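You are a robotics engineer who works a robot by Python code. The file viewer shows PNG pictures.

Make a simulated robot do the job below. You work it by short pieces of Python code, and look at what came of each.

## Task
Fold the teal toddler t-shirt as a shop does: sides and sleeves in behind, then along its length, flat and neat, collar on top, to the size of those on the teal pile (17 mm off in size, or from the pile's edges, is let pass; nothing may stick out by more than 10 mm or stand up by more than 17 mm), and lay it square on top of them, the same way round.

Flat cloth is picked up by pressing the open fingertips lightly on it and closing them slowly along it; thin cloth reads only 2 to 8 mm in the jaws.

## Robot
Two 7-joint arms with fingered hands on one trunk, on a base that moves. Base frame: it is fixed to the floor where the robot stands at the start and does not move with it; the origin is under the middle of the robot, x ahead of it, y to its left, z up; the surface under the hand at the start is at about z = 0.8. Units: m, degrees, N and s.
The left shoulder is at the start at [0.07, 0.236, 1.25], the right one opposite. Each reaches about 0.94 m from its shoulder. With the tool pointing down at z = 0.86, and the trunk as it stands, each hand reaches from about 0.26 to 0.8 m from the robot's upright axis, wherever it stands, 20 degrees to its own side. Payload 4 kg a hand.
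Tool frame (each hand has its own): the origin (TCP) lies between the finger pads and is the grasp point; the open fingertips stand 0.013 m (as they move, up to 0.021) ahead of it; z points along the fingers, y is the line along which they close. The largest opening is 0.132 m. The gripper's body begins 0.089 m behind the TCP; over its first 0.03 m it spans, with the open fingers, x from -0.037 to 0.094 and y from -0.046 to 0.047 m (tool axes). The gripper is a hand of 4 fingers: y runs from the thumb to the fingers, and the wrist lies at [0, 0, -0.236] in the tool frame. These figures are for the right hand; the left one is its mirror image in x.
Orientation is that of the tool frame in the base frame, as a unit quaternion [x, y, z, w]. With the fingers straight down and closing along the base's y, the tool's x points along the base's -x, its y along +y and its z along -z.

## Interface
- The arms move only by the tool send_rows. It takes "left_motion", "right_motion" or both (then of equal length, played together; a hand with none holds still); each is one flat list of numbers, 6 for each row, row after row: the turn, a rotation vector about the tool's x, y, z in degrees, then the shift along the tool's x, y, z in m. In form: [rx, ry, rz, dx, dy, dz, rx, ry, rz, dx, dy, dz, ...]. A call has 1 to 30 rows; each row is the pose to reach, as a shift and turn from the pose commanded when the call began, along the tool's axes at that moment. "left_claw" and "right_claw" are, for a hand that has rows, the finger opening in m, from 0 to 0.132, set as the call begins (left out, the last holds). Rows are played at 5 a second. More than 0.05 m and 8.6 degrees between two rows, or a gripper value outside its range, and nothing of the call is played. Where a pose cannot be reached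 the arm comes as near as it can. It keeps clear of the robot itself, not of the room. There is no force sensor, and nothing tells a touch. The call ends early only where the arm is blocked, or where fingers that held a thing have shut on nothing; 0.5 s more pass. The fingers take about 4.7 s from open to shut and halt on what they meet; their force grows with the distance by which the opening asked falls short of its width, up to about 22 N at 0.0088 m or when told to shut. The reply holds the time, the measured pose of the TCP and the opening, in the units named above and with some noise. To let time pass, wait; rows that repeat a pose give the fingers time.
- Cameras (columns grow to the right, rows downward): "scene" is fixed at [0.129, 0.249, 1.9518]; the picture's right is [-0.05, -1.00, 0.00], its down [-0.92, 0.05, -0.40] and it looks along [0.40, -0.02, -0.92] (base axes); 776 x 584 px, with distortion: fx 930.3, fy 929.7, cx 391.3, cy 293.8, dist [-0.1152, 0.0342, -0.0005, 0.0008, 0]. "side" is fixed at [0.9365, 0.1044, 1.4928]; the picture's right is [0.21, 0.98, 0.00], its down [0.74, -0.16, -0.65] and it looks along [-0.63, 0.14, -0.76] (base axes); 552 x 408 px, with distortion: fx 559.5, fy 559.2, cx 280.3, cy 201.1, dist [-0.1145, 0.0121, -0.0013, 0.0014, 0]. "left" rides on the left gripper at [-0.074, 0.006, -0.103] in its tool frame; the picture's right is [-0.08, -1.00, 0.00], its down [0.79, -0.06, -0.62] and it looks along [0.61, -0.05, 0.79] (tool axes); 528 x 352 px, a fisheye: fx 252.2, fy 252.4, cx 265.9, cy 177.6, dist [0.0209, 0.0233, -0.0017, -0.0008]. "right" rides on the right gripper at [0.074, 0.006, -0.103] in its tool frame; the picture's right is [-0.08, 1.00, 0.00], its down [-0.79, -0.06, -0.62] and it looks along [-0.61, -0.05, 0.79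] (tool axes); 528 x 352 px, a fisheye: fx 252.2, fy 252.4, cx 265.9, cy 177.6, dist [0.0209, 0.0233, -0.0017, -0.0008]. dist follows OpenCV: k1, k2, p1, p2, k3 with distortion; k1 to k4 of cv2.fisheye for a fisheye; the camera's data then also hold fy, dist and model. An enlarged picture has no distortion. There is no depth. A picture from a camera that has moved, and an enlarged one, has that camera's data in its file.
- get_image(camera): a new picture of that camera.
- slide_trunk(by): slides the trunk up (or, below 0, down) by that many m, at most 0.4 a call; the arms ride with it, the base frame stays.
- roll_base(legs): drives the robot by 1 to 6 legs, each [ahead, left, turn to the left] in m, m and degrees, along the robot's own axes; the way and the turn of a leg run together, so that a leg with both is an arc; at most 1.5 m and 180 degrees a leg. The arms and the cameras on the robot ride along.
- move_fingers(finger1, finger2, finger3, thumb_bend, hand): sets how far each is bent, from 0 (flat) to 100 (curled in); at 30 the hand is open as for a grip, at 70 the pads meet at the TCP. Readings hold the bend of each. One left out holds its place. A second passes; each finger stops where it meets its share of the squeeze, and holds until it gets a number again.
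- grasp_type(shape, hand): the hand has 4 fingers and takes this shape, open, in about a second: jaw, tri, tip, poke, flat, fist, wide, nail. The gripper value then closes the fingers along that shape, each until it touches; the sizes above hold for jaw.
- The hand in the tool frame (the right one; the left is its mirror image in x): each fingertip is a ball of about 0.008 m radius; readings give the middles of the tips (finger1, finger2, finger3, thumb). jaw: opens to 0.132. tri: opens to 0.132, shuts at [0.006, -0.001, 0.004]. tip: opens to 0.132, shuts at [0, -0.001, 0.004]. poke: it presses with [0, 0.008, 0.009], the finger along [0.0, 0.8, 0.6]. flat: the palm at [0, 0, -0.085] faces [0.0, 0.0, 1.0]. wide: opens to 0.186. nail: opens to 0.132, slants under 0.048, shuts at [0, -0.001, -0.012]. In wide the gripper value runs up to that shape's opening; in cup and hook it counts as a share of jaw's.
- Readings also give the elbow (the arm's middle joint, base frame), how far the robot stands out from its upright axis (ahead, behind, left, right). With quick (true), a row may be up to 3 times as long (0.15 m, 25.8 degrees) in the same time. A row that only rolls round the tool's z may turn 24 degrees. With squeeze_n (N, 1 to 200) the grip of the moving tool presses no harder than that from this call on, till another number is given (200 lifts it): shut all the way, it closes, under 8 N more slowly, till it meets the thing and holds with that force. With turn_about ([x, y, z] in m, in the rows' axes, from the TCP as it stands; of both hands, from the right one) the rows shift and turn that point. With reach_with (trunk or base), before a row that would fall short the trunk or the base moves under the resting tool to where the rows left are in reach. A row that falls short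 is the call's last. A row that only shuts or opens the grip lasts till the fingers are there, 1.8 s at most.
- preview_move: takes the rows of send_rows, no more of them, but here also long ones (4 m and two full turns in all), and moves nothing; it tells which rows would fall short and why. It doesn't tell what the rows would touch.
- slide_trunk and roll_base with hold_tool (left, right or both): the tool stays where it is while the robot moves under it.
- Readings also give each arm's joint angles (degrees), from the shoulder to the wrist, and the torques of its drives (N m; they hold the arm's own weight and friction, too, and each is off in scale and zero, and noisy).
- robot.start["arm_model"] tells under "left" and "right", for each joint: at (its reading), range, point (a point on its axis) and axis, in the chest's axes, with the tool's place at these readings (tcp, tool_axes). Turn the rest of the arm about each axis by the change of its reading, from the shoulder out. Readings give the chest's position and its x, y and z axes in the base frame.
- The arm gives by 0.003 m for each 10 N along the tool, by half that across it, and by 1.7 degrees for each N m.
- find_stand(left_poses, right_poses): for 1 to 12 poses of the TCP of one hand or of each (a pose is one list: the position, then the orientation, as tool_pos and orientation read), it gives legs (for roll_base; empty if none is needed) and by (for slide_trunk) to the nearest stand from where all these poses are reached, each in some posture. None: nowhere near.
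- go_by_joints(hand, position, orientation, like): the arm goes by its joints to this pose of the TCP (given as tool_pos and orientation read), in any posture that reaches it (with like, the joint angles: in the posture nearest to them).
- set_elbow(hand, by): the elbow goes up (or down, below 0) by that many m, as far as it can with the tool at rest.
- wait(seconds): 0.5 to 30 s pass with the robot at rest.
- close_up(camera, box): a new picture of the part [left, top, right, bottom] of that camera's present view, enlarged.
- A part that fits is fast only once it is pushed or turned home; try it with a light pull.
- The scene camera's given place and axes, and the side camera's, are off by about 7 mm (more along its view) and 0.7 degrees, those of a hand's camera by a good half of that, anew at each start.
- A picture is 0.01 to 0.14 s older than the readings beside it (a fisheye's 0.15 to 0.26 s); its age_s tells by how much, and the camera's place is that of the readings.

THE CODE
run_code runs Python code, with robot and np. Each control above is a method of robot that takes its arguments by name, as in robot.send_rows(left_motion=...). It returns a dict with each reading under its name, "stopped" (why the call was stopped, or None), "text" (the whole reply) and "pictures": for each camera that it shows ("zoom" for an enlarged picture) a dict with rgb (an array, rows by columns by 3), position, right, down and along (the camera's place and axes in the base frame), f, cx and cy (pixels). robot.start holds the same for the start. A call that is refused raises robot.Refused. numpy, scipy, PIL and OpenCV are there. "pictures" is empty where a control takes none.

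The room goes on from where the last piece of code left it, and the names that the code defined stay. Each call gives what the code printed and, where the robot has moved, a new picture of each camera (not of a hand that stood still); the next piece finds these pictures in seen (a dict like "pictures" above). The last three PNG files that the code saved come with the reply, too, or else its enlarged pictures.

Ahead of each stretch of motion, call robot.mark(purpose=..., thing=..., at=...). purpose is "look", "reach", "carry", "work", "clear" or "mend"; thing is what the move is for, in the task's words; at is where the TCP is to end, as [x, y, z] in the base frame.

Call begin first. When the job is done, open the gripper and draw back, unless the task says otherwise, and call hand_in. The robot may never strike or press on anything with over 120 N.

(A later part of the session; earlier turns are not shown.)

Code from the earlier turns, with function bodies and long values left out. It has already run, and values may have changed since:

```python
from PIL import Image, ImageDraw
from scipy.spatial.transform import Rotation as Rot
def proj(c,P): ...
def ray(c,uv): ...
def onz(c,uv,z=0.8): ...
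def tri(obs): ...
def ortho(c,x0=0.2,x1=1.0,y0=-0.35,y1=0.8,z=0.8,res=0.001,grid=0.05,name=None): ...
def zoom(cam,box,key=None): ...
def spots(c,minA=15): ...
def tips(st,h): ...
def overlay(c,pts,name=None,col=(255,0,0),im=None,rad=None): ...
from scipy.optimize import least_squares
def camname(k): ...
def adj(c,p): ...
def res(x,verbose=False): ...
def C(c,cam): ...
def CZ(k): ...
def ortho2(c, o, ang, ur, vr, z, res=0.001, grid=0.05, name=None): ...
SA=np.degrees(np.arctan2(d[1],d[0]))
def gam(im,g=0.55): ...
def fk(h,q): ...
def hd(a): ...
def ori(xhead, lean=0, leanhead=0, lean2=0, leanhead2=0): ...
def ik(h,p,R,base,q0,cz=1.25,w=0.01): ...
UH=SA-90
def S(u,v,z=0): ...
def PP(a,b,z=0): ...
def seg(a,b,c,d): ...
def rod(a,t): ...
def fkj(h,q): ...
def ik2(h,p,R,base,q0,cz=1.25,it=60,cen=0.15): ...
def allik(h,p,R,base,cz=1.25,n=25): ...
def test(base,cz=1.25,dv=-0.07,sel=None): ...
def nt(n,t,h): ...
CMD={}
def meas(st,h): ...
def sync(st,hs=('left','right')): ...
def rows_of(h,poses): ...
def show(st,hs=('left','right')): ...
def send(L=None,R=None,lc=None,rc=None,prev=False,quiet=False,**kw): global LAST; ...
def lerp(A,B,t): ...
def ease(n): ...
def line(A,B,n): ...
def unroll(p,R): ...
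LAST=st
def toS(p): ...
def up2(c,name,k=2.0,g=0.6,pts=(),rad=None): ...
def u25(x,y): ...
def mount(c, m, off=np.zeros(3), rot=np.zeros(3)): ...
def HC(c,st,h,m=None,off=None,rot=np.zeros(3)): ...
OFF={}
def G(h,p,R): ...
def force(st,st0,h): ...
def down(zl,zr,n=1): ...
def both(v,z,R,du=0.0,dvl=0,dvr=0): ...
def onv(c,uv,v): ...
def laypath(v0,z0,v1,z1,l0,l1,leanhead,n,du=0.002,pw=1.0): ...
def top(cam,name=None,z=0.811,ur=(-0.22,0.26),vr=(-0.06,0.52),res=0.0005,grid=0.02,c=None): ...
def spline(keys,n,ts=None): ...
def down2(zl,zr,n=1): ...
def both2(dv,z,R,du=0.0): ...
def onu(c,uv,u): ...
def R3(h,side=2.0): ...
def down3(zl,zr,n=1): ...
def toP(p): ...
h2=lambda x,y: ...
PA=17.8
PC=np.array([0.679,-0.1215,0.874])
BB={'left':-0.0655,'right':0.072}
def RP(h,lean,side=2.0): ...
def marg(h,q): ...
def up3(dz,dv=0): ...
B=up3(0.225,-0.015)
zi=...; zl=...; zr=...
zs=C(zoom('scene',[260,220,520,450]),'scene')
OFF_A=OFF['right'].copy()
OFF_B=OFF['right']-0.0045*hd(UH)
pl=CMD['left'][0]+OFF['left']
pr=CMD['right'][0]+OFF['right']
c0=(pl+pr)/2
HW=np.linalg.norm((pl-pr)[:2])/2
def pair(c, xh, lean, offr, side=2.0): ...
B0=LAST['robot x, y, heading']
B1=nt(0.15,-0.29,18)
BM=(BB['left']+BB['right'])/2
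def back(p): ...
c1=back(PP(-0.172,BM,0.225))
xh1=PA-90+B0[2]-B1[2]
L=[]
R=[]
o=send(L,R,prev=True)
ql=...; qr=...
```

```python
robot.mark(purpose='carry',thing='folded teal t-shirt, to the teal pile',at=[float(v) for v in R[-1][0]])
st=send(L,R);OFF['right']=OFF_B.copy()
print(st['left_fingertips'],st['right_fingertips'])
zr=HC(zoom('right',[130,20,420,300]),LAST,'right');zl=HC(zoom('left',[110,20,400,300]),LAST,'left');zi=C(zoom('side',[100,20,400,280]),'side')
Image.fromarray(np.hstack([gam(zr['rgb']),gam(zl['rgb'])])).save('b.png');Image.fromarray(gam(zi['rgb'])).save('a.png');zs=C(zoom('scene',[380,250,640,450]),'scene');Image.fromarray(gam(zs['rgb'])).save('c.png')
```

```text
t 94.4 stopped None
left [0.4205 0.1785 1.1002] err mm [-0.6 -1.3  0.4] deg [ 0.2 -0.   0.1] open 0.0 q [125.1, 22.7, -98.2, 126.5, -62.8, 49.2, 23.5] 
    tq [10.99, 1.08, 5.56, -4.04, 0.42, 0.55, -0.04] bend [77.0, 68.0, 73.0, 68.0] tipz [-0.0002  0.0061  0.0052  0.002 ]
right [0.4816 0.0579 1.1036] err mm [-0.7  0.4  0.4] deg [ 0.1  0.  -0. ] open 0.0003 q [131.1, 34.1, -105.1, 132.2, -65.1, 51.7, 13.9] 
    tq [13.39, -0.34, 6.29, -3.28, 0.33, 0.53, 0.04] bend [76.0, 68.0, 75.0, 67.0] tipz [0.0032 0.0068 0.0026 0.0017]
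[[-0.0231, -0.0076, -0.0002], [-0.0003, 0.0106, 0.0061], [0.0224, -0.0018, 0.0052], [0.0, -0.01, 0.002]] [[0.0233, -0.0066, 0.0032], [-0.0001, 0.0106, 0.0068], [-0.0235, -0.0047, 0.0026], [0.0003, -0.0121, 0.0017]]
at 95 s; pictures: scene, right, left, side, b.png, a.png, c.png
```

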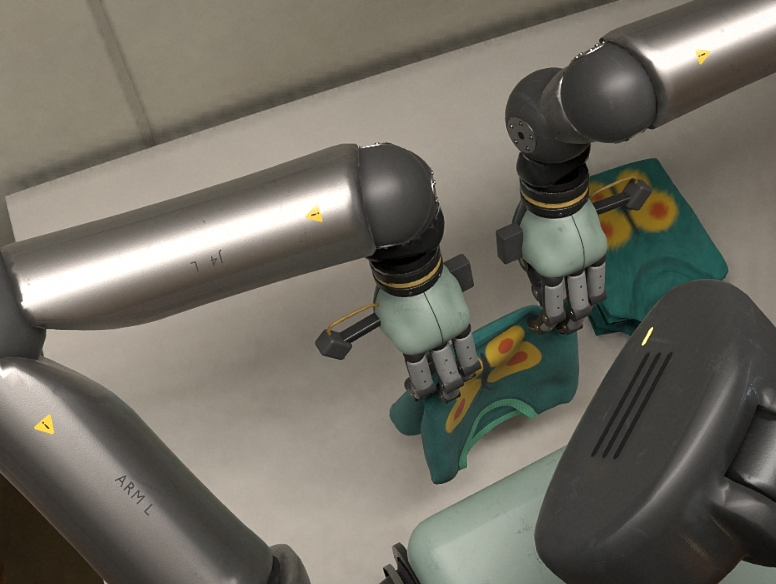

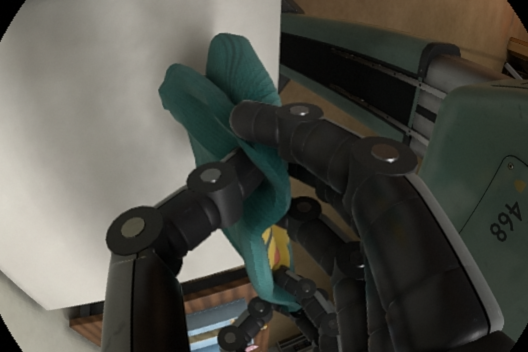

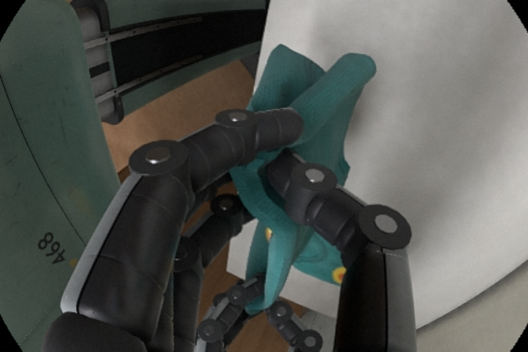

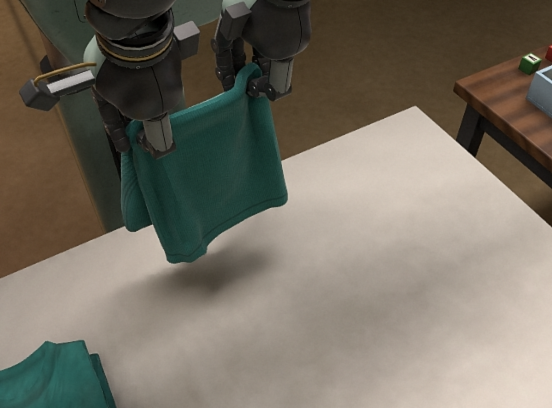

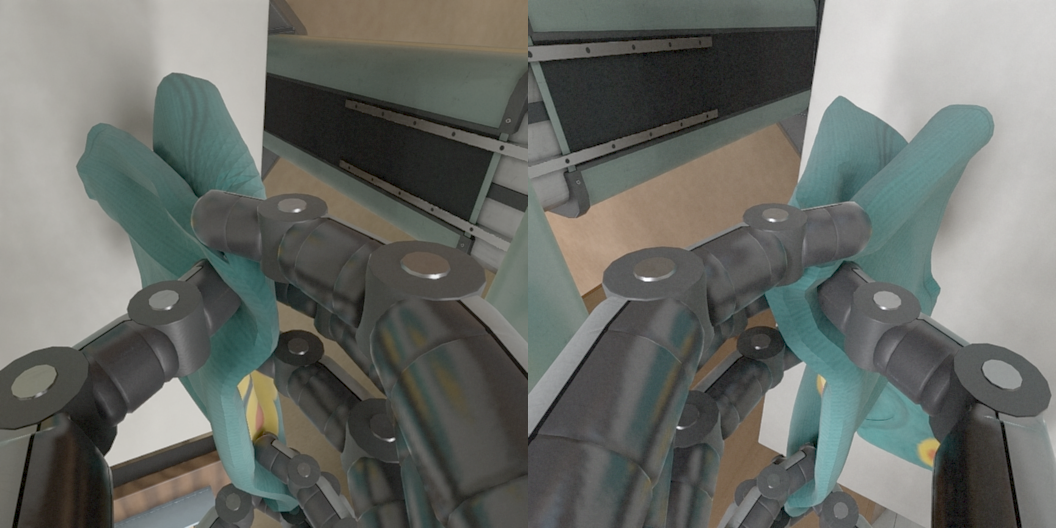

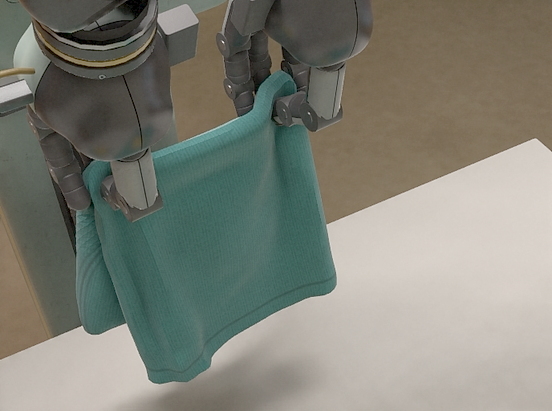

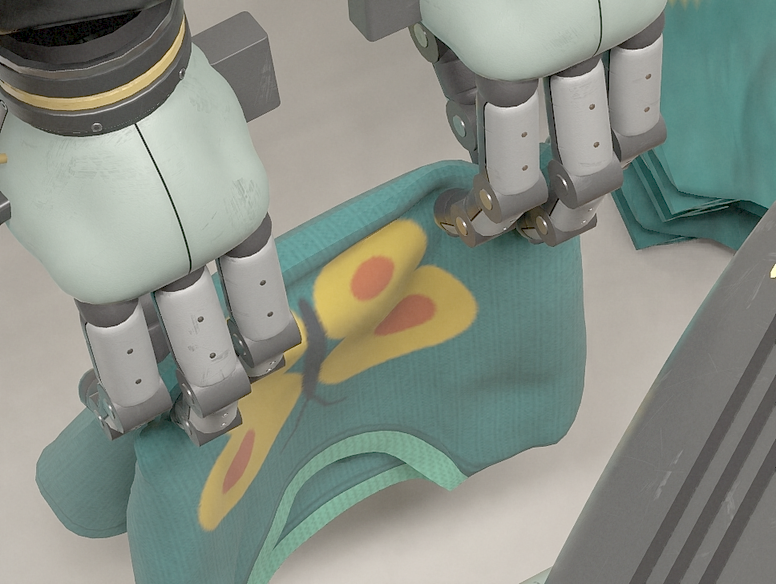

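```python
cm=(meas(LAST,'left')[0]+OFF['left']+meas(LAST,'right')[0]+OFF['right'])/2
def toH(p): d=np.array(p)-cm;return np.array([d@hd(xh1+90),d@hd(xh1),d[2]])
for n,o in [('hem left',[(zs,(42,470)),(zl,(985-528,118)),(zi,(334,290))]),('hem right',[(zi,(155,378)),(zr,(98,128))]),('shoulder right',[(zi,(92,330)),(zr,(178,78)),(zs,(560,440))]),('shoulder left',[(zl,(840-528,98)),(C(seen['scene'],'scene'),(438,483))])]:
    p,e=tri(o);print(n,toH(p),e)
# arc leg that ends on B1
th=np.radians(B1[2]-B0[2]);d=Rot.from_euler('z',-B0[2],degrees=True).apply([B1[0]-B0[0],B1[1]-B0[1],0])[:2]
M=np.array([[np.sin(th)/th,-(1-np.cos(th))/th],[(1-np.cos(th))/th,np.sin(th)/th]]);leg=np.linalg.solve(M,d);print(leg)
robot.mark(purpose='carry',thing='folded teal t-shirt, to the teal pile',at=[float(v) for v in PP(-0.172,BB['right'],0.225)])
PRE={h:meas(LAST,h) for h in CMD}
st=robot.roll_base(legs=[[float(leg[0]),float(leg[1]),float(B1[2]-B0[2])]]);LAST=st;print(st['text'])
for h in CMD:
    p,Rm=meas(st,h);dR=Rot.from_euler('z',(Rm*PRE[h][1].inv()).as_rotvec()[2]);CMD[h]=(p+dR.apply(CMD[h][0]-PRE[h][0]),dR*CMD[h][1]);print(h,toP(p+OFF[h]))
```

```text
hem left [ 0.0414 -0.0942 -0.1874] [array([ 1.2, -0.5]), array([ 0.1, -0.5]), array([0.3, 0. ])]
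hem right [ 0.031   0.0811 -0.1893] [array([-2.3,  1.6]), array([1. , 3.6])]
shoulder right [-0.0382  0.1006 -0.1906] [array([1., 7.]), array([13.6,  5.2]), array([ -0.8, -12.2])]
shoulder left [-0.0574 -0.0894 -0.1825] [array([-0.4,  3.3]), array([-1.6,  0.9])]
[-0.0408 -0.2679]
time_s: 97.3
left_tool_pos: [0.4914, -0.1147, 1.1001]
left_orientation: [0.794, -0.577, -0.1, 0.163]
left_opening: 0.0
left_shape: jaw
left_bend: [77.0, 68.0, 73.0, 68.0]
left_fingertips: [[-0.0231, -0.0076, -0.0002], [-0.0003, 0.0106, 0.0061], [0.0227, -0.0017, 0.0048], [0.0, -0.01, 0.002]]
left_joint angles: [125.1, 22.7, -98.2, 126.6, -62.8, 49.2, 23.5]
left_joint torques: [11.23, 0.82, 5.18, -4.25, 0.17, 0.66, -0.1]
left_elbow: [0.4569, 0.2022, 1.4379]
right_tool_pos: [0.5389, -0.2418, 1.1029]
right_orientation: [0.791, -0.581, -0.127, 0.143]
right_opening: 0.0003
right_shape: jaw
right_bend: [76.0, 68.0, 75.0, 67.0]
right_fingertips: [[0.0228, -0.008, 0.0017], [-0.0001, 0.0106, 0.0068], [-0.0235, -0.0047, 0.0026], [0.0003, -0.0121, 0.0017]]
right_joint angles: [131.0, 34.2, -105.1, 132.3, -65.1, 51.6, 13.9]
right_joint torques: [13.26, -0.13, 6.32, -3.16, 0.37, 0.51, 0.01]
right_elbow: [0.6461, -0.521, 1.4439]
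trunk travel left (down, up): [-0.73, 0.21]
robot x, y, heading: [0.2366, -0.2277, 17.8]
stands out: [0.43, 0.29, 0.4, 0.48]
chest position: [0.2365, -0.2281, 1.2501]
chest axes: [[0.9529, 0.3034, -0.0028], [-0.3034, 0.9529, 0.0015], [0.0031, -0.0005, 1.0]]
left [-0.1748 -0.0638  0.2253]
right [-0.1745  0.0729  0.2247]
at 98 s; pictures: scene, right, left, side
```

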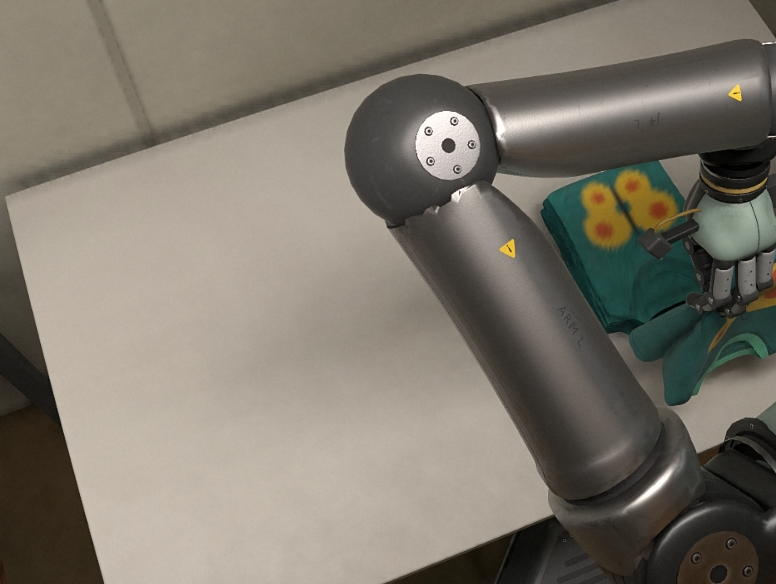

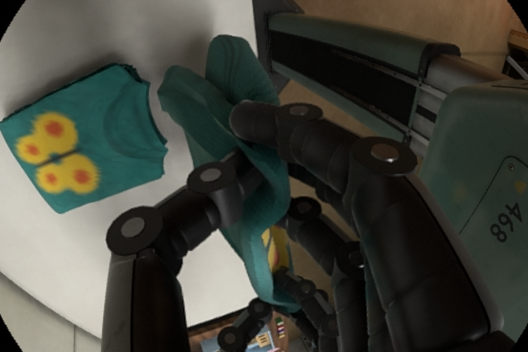

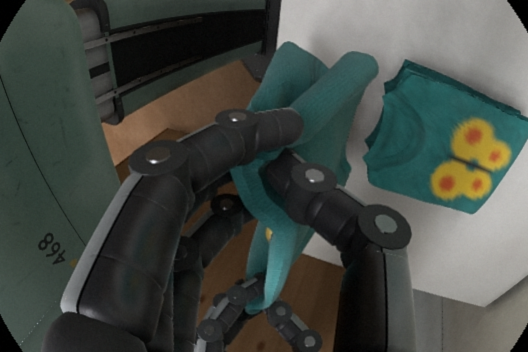

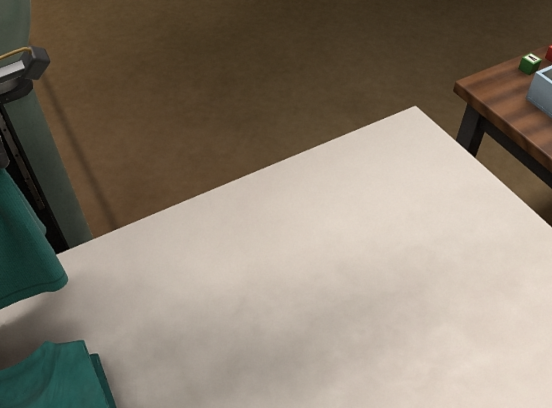

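```python
PSP=np.array([[0.7587,-0.1264,0.8741],[0.7442,-0.0788,0.8705],[0.7166,-0.1541,0.8788],[0.6953,-0.0781,0.8706]])
for h in('right','left'):
    c=HC(seen[h],LAST,h)
    for uv,a,_ in spots(c,12):
        k=np.argmin([np.linalg.norm(proj(c,p)-uv) for p in PSP]);p=onz(c,uv,PSP[k,2])[0];print(h,k,np.round((toP(p)-toP(PSP[k]))*1000,1))
def PPair(a,z,lean,db=0.0,yaw=0.0): return pair(PP(a,BM+db,z),PA-90+yaw,lean,OFF['right'])
def run(keys,n,ts=None,prev=True,**kw):
    L=spline([CMD['left']]+[k[0] for k in keys],n,ts);R=spline([CMD['right']]+[k[1] for k in keys],n,ts)
    if prev:
        o=robot.preview_move(left_motion=rows_of('left',L),right_motion=rows_of('right',R))
        if 'every row is in reach' not in o['text']: print(o['text']);return None
    return send(L,R,**kw)
def look3():
    global zr,zl,zi,zs
    zr=HC(zoom('right',[60,0,420,300]),LAST,'right');zl=HC(zoom('left',[110,0,470,300]),LAST,'left');zi=C(zoom('side',[0,230,200,408]),'side');zs=C(zoom('scene',[530,130,776,400]),'scene')
    Image.fromarray(np.hstack([gam(zr['rgb']),gam(zl['rgb'])])).save('b.png');Image.fromarray(gam(zi['rgb'])).save('a.png');Image.fromarray(gam(zs['rgb'])).save('c.png')
robot.mark(purpose='carry',thing='folded teal t-shirt, lay it on the teal pile',at=[float(v) for v in PP(0.083,BB['right'],0.03)])
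st=run([PPair(-0.174,0.192,23),PPair(-0.160,0.173,25),PPair(-0.11,0.172,26),PPair(-0.055,0.163,26)],18)
look3()
```

```text
right 2 [ 1.1 12.9  0. ]
right 0 [ 0.8 10.   0. ]
right 3 [1.5 8.8 0. ]
right 1 [1.  8.2 0. ]
left 3 [ 0.6 -2.6  0. ]
left 1 [-0.5 -3.1  0. ]
left 2 [-0.2 -4.2  0. ]
left 0 [-1.2 -4.2  0. ]
t 102.9 stopped None
left [ 0.6034 -0.0759  1.0381] err mm [-1.6  0.8  0.3] deg [ 0.1 -0.1  0.4] open 0.0 q [119.9, 14.1, -115.4, 102.1, -65.9, 50.4, -1.9] 
    tq [15.08, 2.53, 5.75, -3.31, -0.14, 0.53, -0.02] bend [77.0, 68.0, 73.0, 68.0] tipz [-0.0002  0.0061  0.0048  0.002 ]
right [ 0.6518 -0.2024  1.0417] err mm [-0.5  1.8  0.5] deg [ 0.1 -0.1  0. ] open 0.0003 q [123.0, 22.4, -120.1, 106.0, -69.0, 50.2, -10.8] 
    tq [18.32, 1.78, 7.09, -2.19, -0.03, 0.43, 0.11] bend [76.0, 68.0, 75.0, 67.0] tipz [0.0017 0.0068 0.0026 0.0017]
at 103 s; pictures: scene, right, left, side, b.png, a.png, c.png
```

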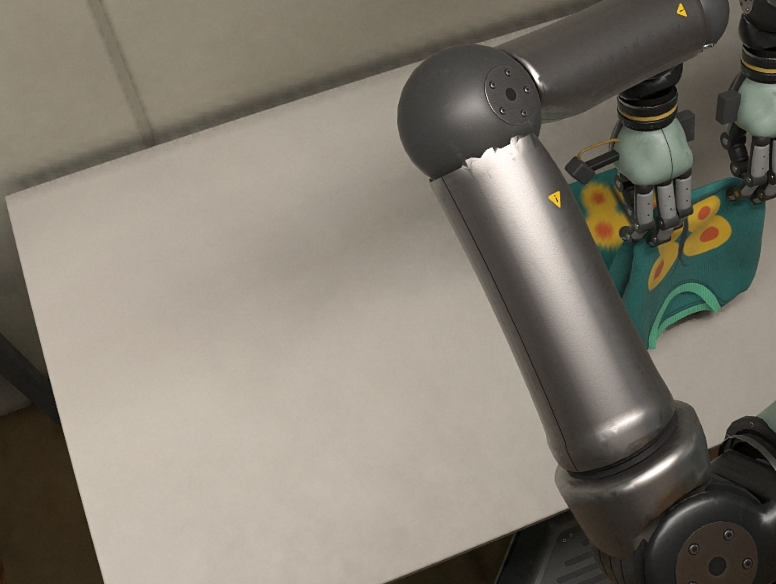

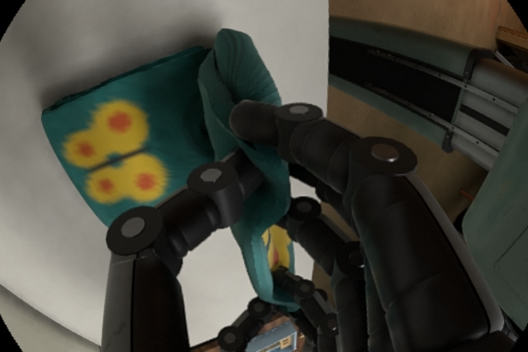

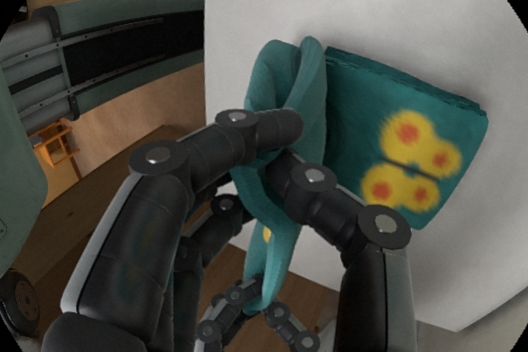

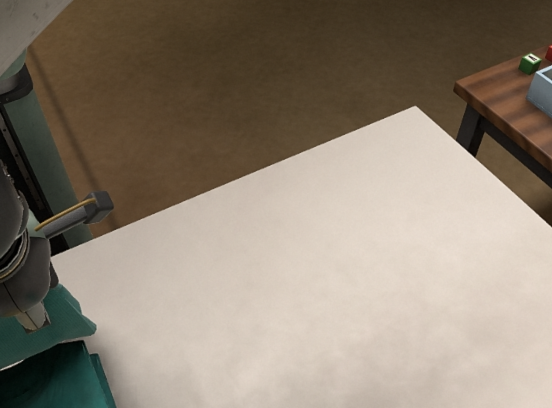

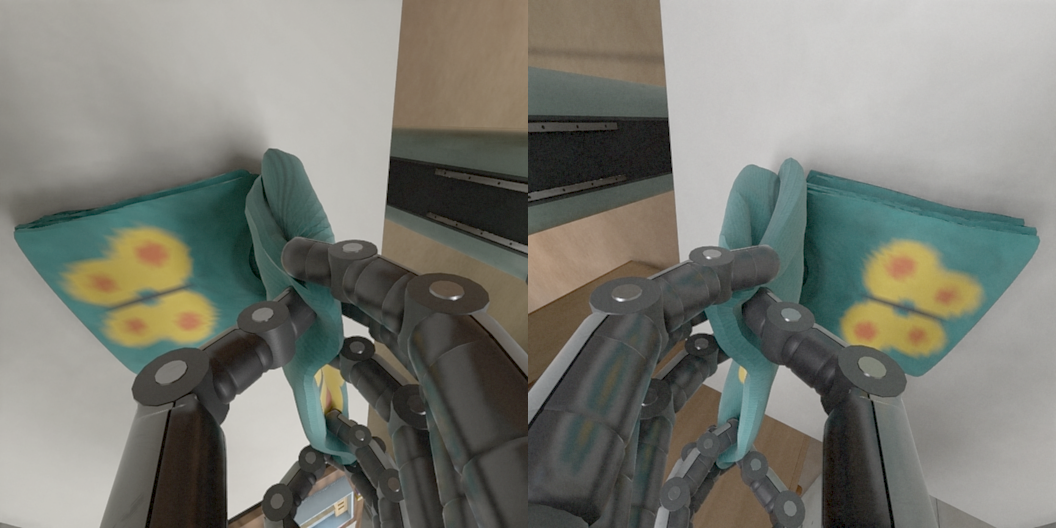

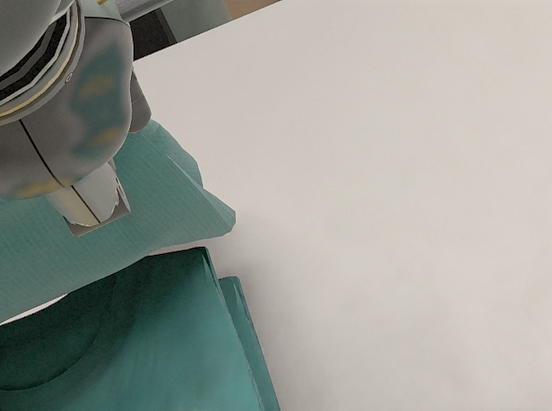

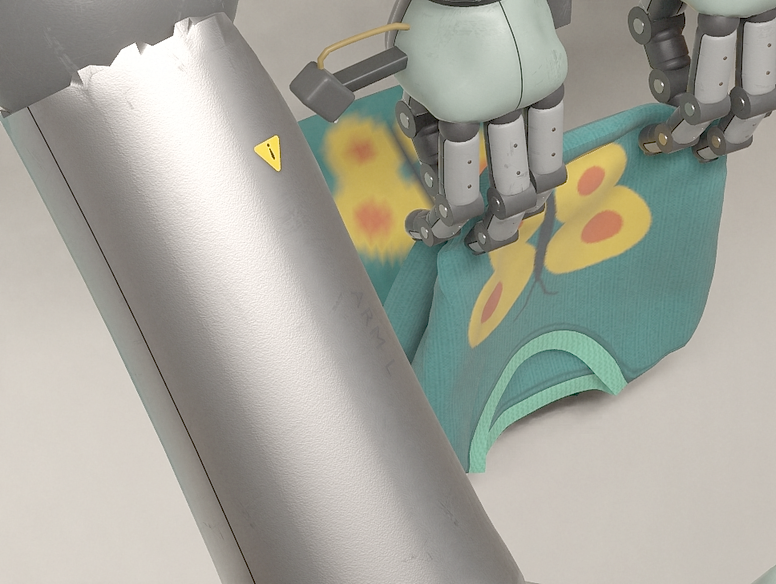

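```python
def fitcam(h,c,extra=()):
    # small pose correction of a hand camera from the pile's print
    sp=[uv for uv,a,_ in spots(c,40)];ob=[]
    for p in PSP:
        d=[np.linalg.norm(proj(c,p)-uv) for uv in sp]
        if len(d) and min(d)<0.05*c['f']: ob.append((p,sp[int(np.argmin(d))]))
    ob+=list(extra)
    def f(x):
        cc=adj(c,x);return np.r_[np.concatenate([(proj(cc,p)-uv)/c['f']*np.linalg.norm(p-cc['position'])/0.0012 for p,uv in ob]),x[:3]/0.003,x[3:]/np.radians(0.6)]
    so=least_squares(f,np.zeros(6),x_scale=0.001);print(h,len(ob),'shift',np.round(toP(PC+so.x[:3])*1000,1),np.round(np.degrees(so.x[3:]),2),'res',np.round(so.fun[:2*len(ob)]*1.2,1));return adj(c,so.x)
for h,c in(('right',zr),('left',zl)):
    for uv,a,_ in spots(c,40):
        k=np.argmin([np.linalg.norm(proj(c,p)-uv) for p in PSP]);p=onz(c,uv,PSP[k,2])[0];print(h,k,uv,np.round((toP(p)-toP(PSP[k]))*1000,1))
sr=[uv for uv,a,_ in spots(zr,40)];sl=[uv for uv,a,_ in spots(zl,40)]
for p in PSP:
    a=min(sr,key=lambda uv:np.linalg.norm(proj(zr,p)-uv));b=min(sl,key=lambda uv:np.linalg.norm(proj(zl,p)-uv));q,e=tri([(zr,a),(zl,b)]);print(toP(p),toP(q),e)
for n,o in [('hem left',[(zi,(234,222)),(zl,(264,160))]),('pile hem L',[(zi,(205,248)),(zl,(282,178))]),('shoulder L',[(zi,(200,178)),(zl,(222,167))]),('tipR',[(zs,(622,395))]*0+[(zs,(690,345)),(zr,(280,150))])]:
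    p,e=tri(o);print(n,toP(p),e)
```

```text
right 2 [151.8 253.6] [ 6.1 13.1  0. ]
right 3 [188.8 321. ] [4.2 9.1 0. ]
right 1 [135.8 325.4] [3.3 7.9 0. ]
left 3 [372.8 266.8] [ 4.3 -2.2  0. ]
left 1 [417.2 295.5] [ 2.8 -2.9  0. ]
left 2 [337.  330.9] [ 5.8 -4.7  0. ]
[0.0744 0.029  0.0001] [0.0423 0.0161 0.043 ] [array([24.3, -8.3]), array([17.5, 11.6])]
[ 0.0751 -0.0207 -0.0035] [ 0.0819 -0.019  -0.0136] [array([ 0.3, -0.1]), array([0.3, 0.1])]
[0.0258 0.0425 0.0048] [ 0.035   0.0498 -0.0118] [array([ 0.1, -0. ]), array([0.1, 0.1])]
[ 0.0288 -0.0363 -0.0034] [ 0.0351 -0.0343 -0.0141] [array([-0.,  0.]), array([-0.,  0.])]
hem left [-0.0939 -0.1033 -0.021 ] [array([ 0.7, -0.1]), array([-0.2,  0.5])]
pile hem L [-0.0692 -0.091   0.0034] [array([10.4, -1.6]), array([-3.1,  6.3])]
shoulder L [-0.1391 -0.0917 -0.0292] [array([-4. , -0.2]), array([ 1.2, -2. ])]
tipR [-0.1092  0.1143 -0.026 ] [array([-5.3, -1.9]), array([ 2.1, -2.8])]
at 103 s; pictures: none, as the robot has not moved
```

```python
def PP2(a,z,ll,lr,db=0.0,yaw=0.0): return PPair(a,z,ll,db,yaw)[0],PPair(a,z,lr,db,yaw)[1]
st=run([PP2(-0.005,0.138,27,21),PP2(0.035,0.100,28,15),PP2(0.060,0.062,28,10)],16)
look3()
```

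```text
t 107.0 stopped None
left [ 0.7141 -0.0406  0.9375] err mm [-0.4  0.9  0.7] deg [0.1 0.2 0.4] open 0.0 q [108.4, -3.3, -135.7, 66.6, -62.8, 61.4, -23.1] 
    tq [18.14, 2.95, 3.54, -4.55, -0.51, 0.37, -0.01] bend [77.0, 68.0, 73.0, 68.0] tipz [-0.0002  0.0061  0.0048  0.002 ]
right [ 0.7608 -0.1673  0.9411] err mm [-1.   1.8  0.9] deg [-0.   0.1  0.2] open 0.0003 q [114.2, 16.9, -127.2, 93.2, -59.9, 31.5, -15.8] 
    tq [20.66, 2.24, 6.91, -2.22, 0.01, 0.03, 0.1] bend [76.0, 68.0, 75.0, 67.0] tipz [0.0017 0.0068 0.0026 0.0017]
at 107 s; pictures: scene, right, left, side, b.png, a.png, c.png
```

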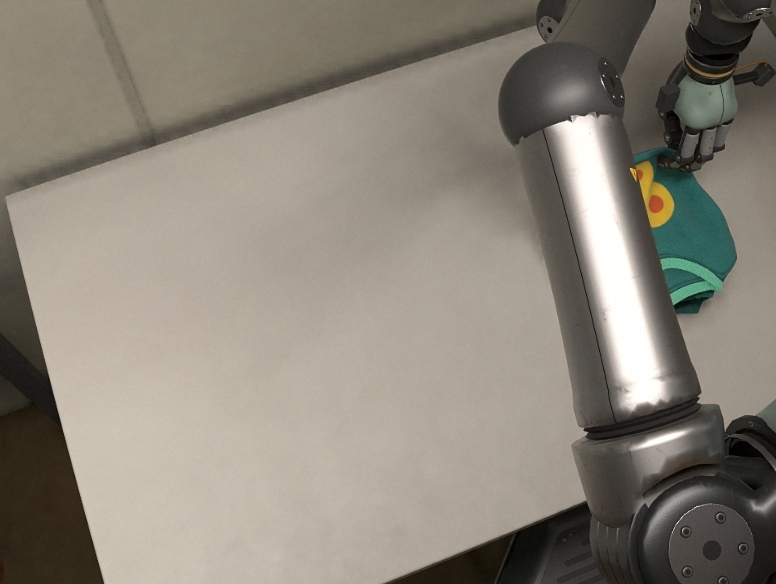

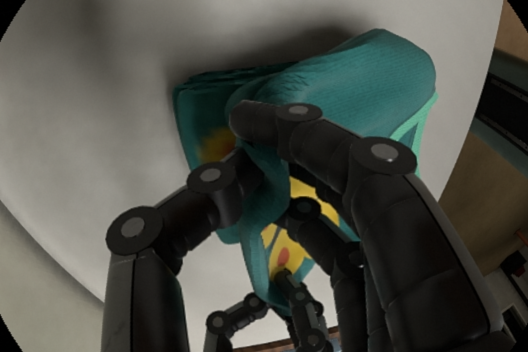

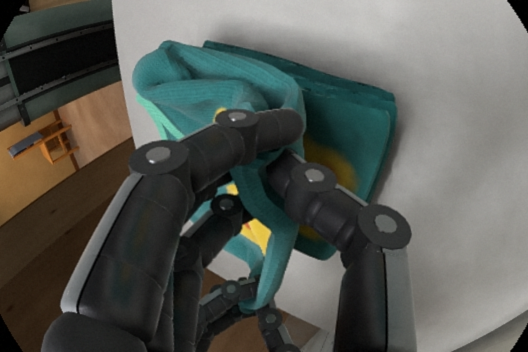

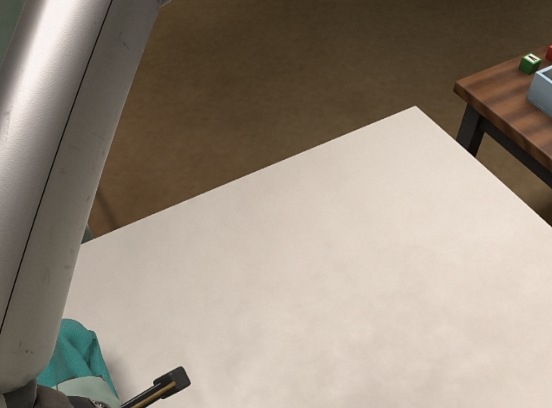

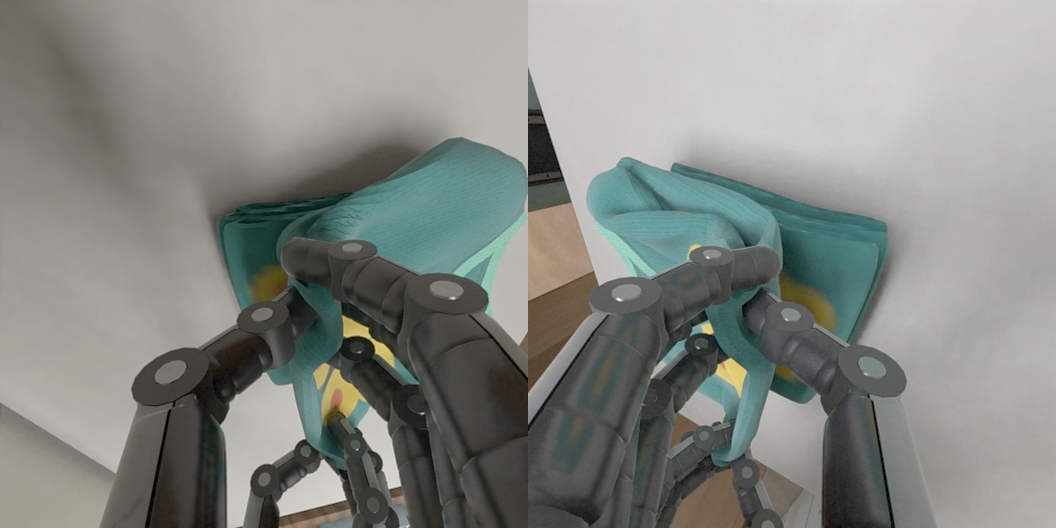

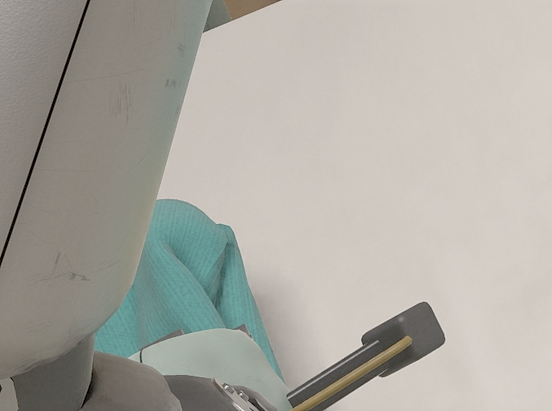

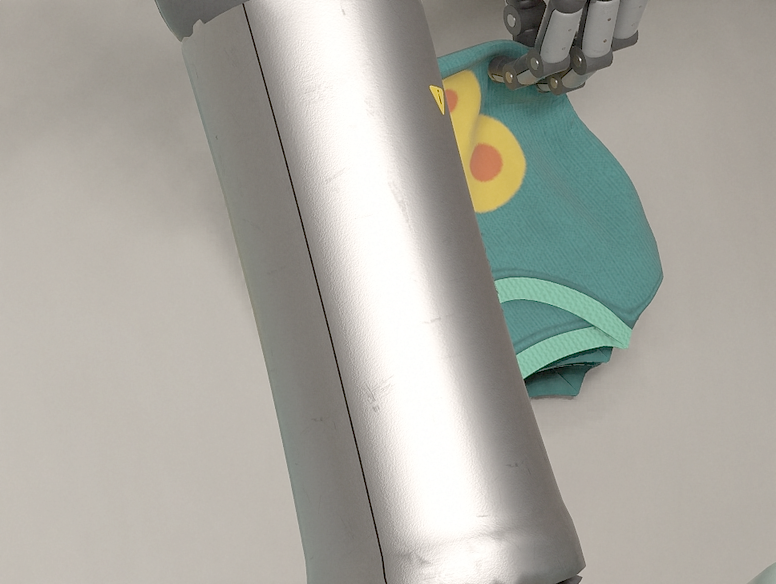

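```python
zl=HC(zoom('left',[120,20,330,200]),LAST,'left');zr=HC(zoom('right',[240,10,450,200]),LAST,'right');zi=C(zoom('side',[30,300,150,408]),'side');zs=C(zoom('scene',[620,140,776,330]),'scene')
Image.fromarray(np.hstack([gam(zl['rgb']),gam(zr['rgb'])])).save('b.png');Image.fromarray(gam(zi['rgb'])).save('a.png')
ortho2(zs,PC,PA,(-0.15,0.15),(-0.15,0.15),0.895,res=0.0004,grid=0.02,name='c.png')
```

```text
at 107 s; pictures: b.png, a.png, c.png
```

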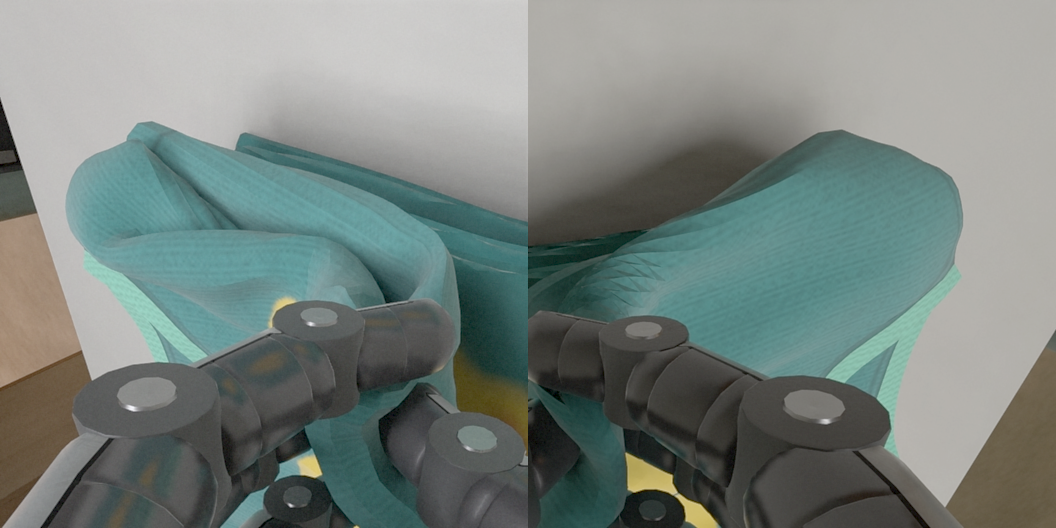

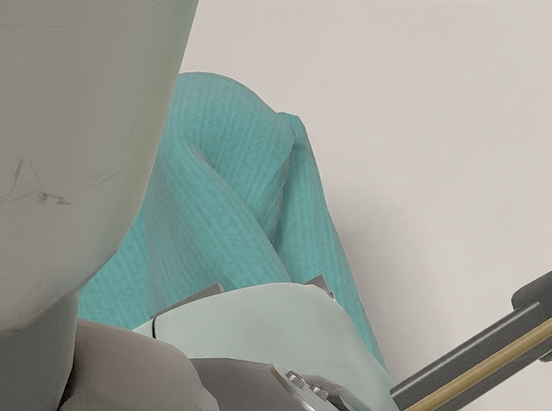

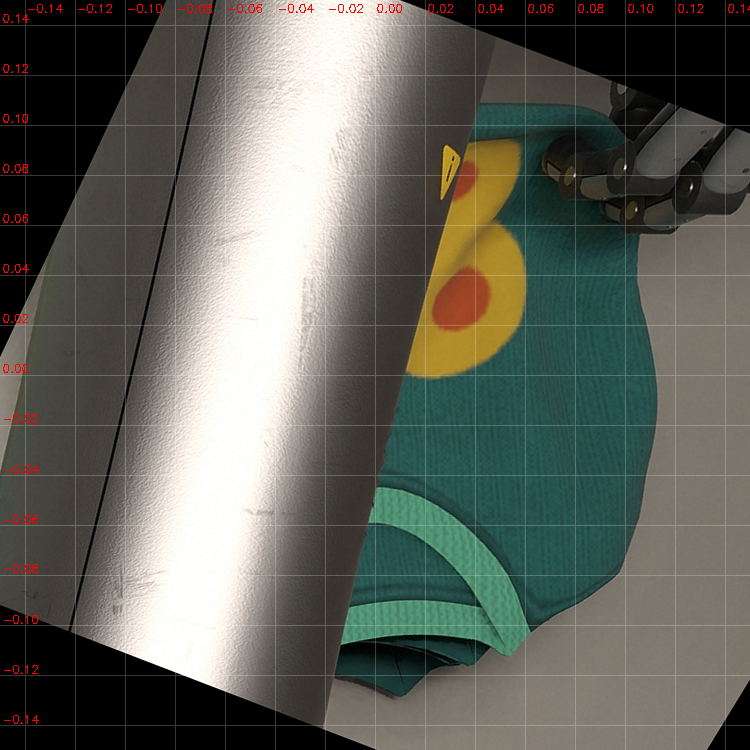

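```python
def epi(c1,uv,zs_): return np.array([toP(onz(c1,uv,PC[2]+z)[0]) for z in zs_])
for n,o in [('hem left',[(zi,(295,117)),(zl,(147,124))]),('shoulder-hem notch',[(zi,(278,113)),(zl,(128,140))]),('shoulder L',[(zi,(200,73)),(zl,(67,205))]),('ridge start',[(zi,(185,142)),(zl,(110,240))])]:
    p,e=tri(o);print(n,toP(p),e)
def sc(a,b): return proj(zs,PP(a,b,0.895-PC[2]))
for n,o in [('tipR',[(zs,sc(-0.112,0.054)),(zr,(958-528,270))]),('inner crossing',[(zs,sc(-0.094,0.042)),(zr,(897-528,340))]),('shoulderR',[(zs,sc(-0.079,0.098)),(zr,(955-528,183))]),('bulge',[(zs,sc(-0.02,0.112)),(zr,(830-528,131))])]:
    p,e=tri(o);print(n,toP(p),e)
print('pile bottom hem corner in left cam',epi(zl,(243,134),[-0.065]))
print('hem half left edge',epi(zl,(425,222),[0.0,0.01,0.02]))
```

```text
hem left [-0.0888 -0.099  -0.0146] [array([-0.9,  1.1]), array([-0.7, -1.3])]
shoulder-hem notch [-0.0842 -0.0955 -0.0005] [array([-0.6,  0.7]), array([-0.5, -0.8])]
shoulder L [-0.0927 -0.0775  0.0267] [array([-4.8,  6. ]), array([-4.7, -6.2])]
ridge start [-0.0712 -0.0681  0.0269] [array([-0.8,  1.4]), array([-1. , -1.1])]
tipR [-0.1054  0.0686 -0.004 ] [array([2.4, 0.1]), array([-2.7,  2. ])]
inner crossing [-0.0864  0.048   0.0034] [array([-9.8, -2.2]), array([ 9.5, -6.5])]
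shoulderR [-0.0753  0.1051  0.0092] [array([ 0.4, -0.1]), array([-0.7,  0.6])]
bulge [-0.0194  0.1207  0.0139] [array([11.2,  0.7]), array([-14.4,  16.2])]
pile bottom hem corner in left cam [[-0.0829 -0.0911 -0.065 ]]
hem half left edge [[ 0.0419 -0.0936  0.    ]
 [ 0.046  -0.0968  0.01  ]
 [ 0.05   -0.0999  0.02  ]]
at 107 s; pictures: none, as the robot has not moved
```

```python
st=run([PP2(0.070,0.046,27,16,-0.001),PP2(0.077,0.033,26,21,-0.002)],7)
if st is not None:
    look3()
```

```text
t 109.0 stopped None
left [ 0.7287 -0.0334  0.9084] err mm [-1.4  1.   0.6] deg [0.2 0.1 0.3] open 0.0 q [105.0, -4.6, -137.8, 62.5, -60.6, 59.4, -23.6] 
    tq [18.33, 1.94, 2.91, -5.33, -0.5, 0.42, -0.1] bend [77.0, 68.0, 73.0, 68.0] tipz [-0.0002  0.0061  0.0048  0.002 ]
right [ 0.7775 -0.1595  0.9121] err mm [0.1 2.5 0.9] deg [ 0.2 -0.1 -0.1] open 0.0003 q [106.3, 8.0, -131.2, 72.4, -65.6, 46.1, -28.5] 
    tq [21.94, 1.99, 5.37, -3.04, -0.2, 0.37, 0.02] bend [76.0, 68.0, 75.0, 67.0] tipz [0.0017 0.0068 0.0026 0.0017]
at 109 s; pictures: scene, right, left, side, b.png, a.png, c.png
```

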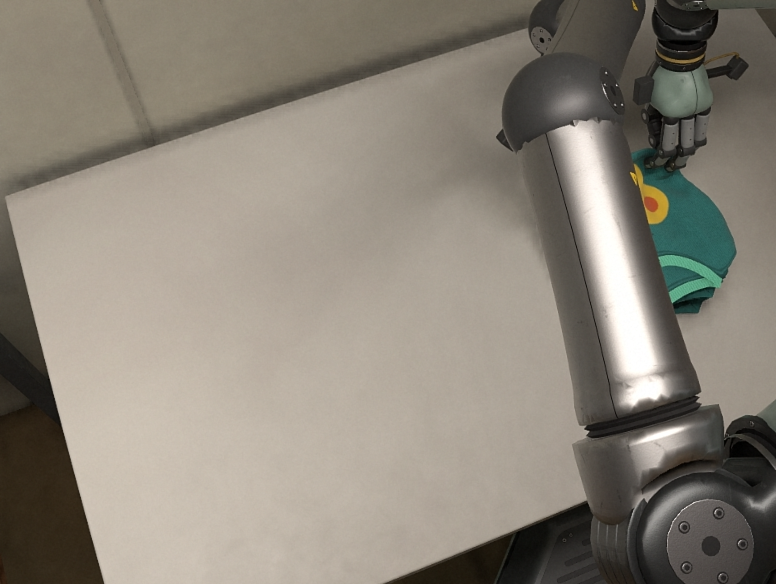

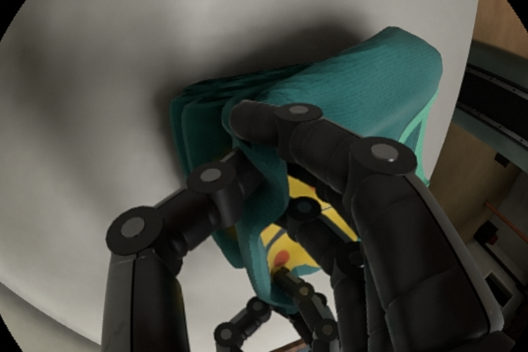

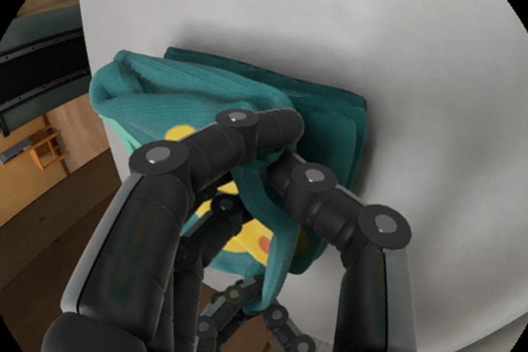

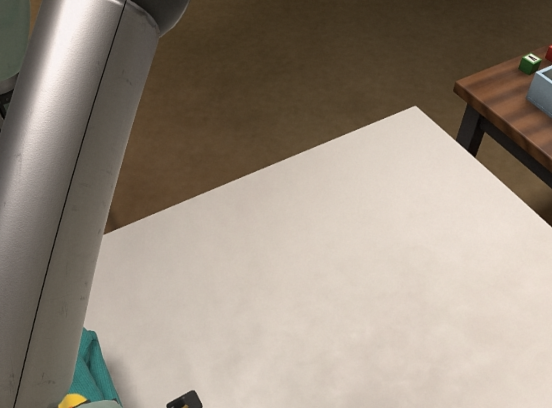

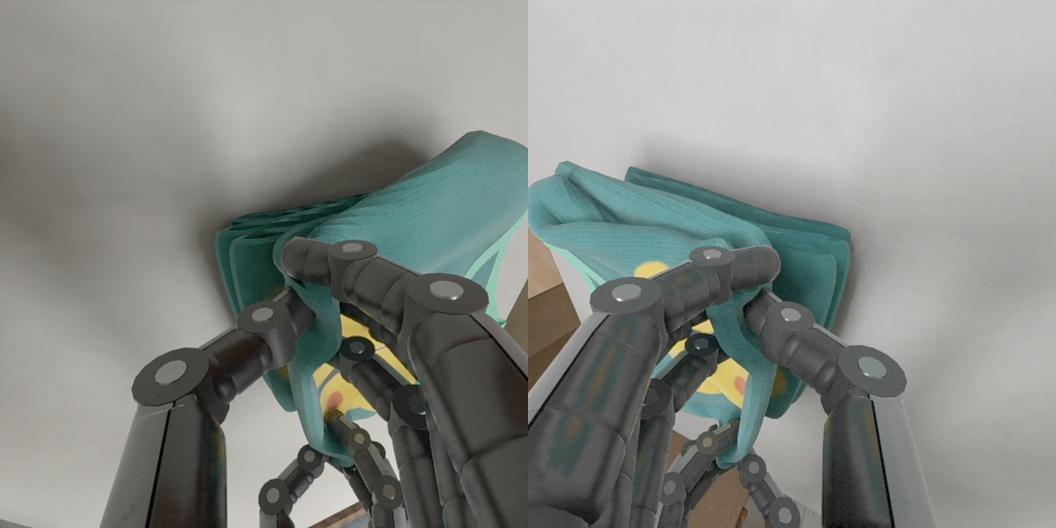

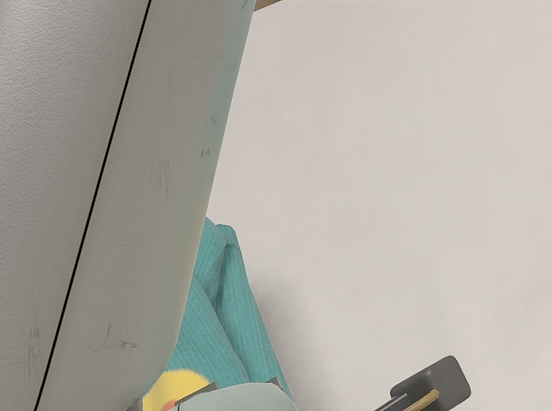

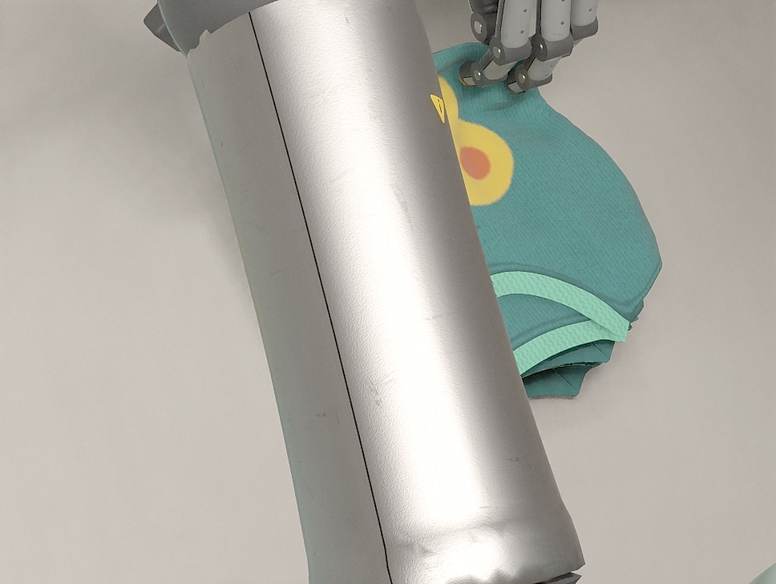

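```python
robot.mark(purpose='clear',thing='folded teal t-shirt, let go on the pile',at=[float(v) for v in PP(0.10,BB['right'],0.11)])
st=run([PP2(0.086,0.036,24,20,-0.002),PP2(0.099,0.048,18,16,-0.002),PP2(0.104,0.075,10,10,-0.002),PP2(0.10,0.115,4,4,-0.002)],17,[0,0.25,0.55,0.78,1],lc=0.06,rc=0.06)
if st is not None: look3()
```

```text
t 112.9 stopped None
left [ 0.7507 -0.0261  0.99  ] err mm [-1.3  1.3  0.2] deg [-0.2 -0.   0.1] open 0.0601 q [116.7, 8.7, -122.2, 86.4, -62.4, 32.2, -12.3] 
    tq [17.21, 1.49, 5.28, -4.67, -0.01, 0.26, -0.11] bend [52.0, 52.0, 52.0, 52.0] tipz [0.0045 0.0049 0.0055 0.0038]
right [ 0.7983 -0.1533  0.9943] err mm [-1.   1.6  1.1] deg [-0.1  0.  -0.1] open 0.0598 q [117.5, 17.0, -123.2, 89.4, -65.1, 30.7, -19.2] 
    tq [20.48, 1.02, 7.26, -2.73, 0.18, 0.25, 0.03] bend [52.0, 52.0, 52.0, 52.0] tipz [0.005  0.0049 0.005  0.0046]
at 113 s; pictures: scene, right, left, side, b.png, a.png, c.png
```

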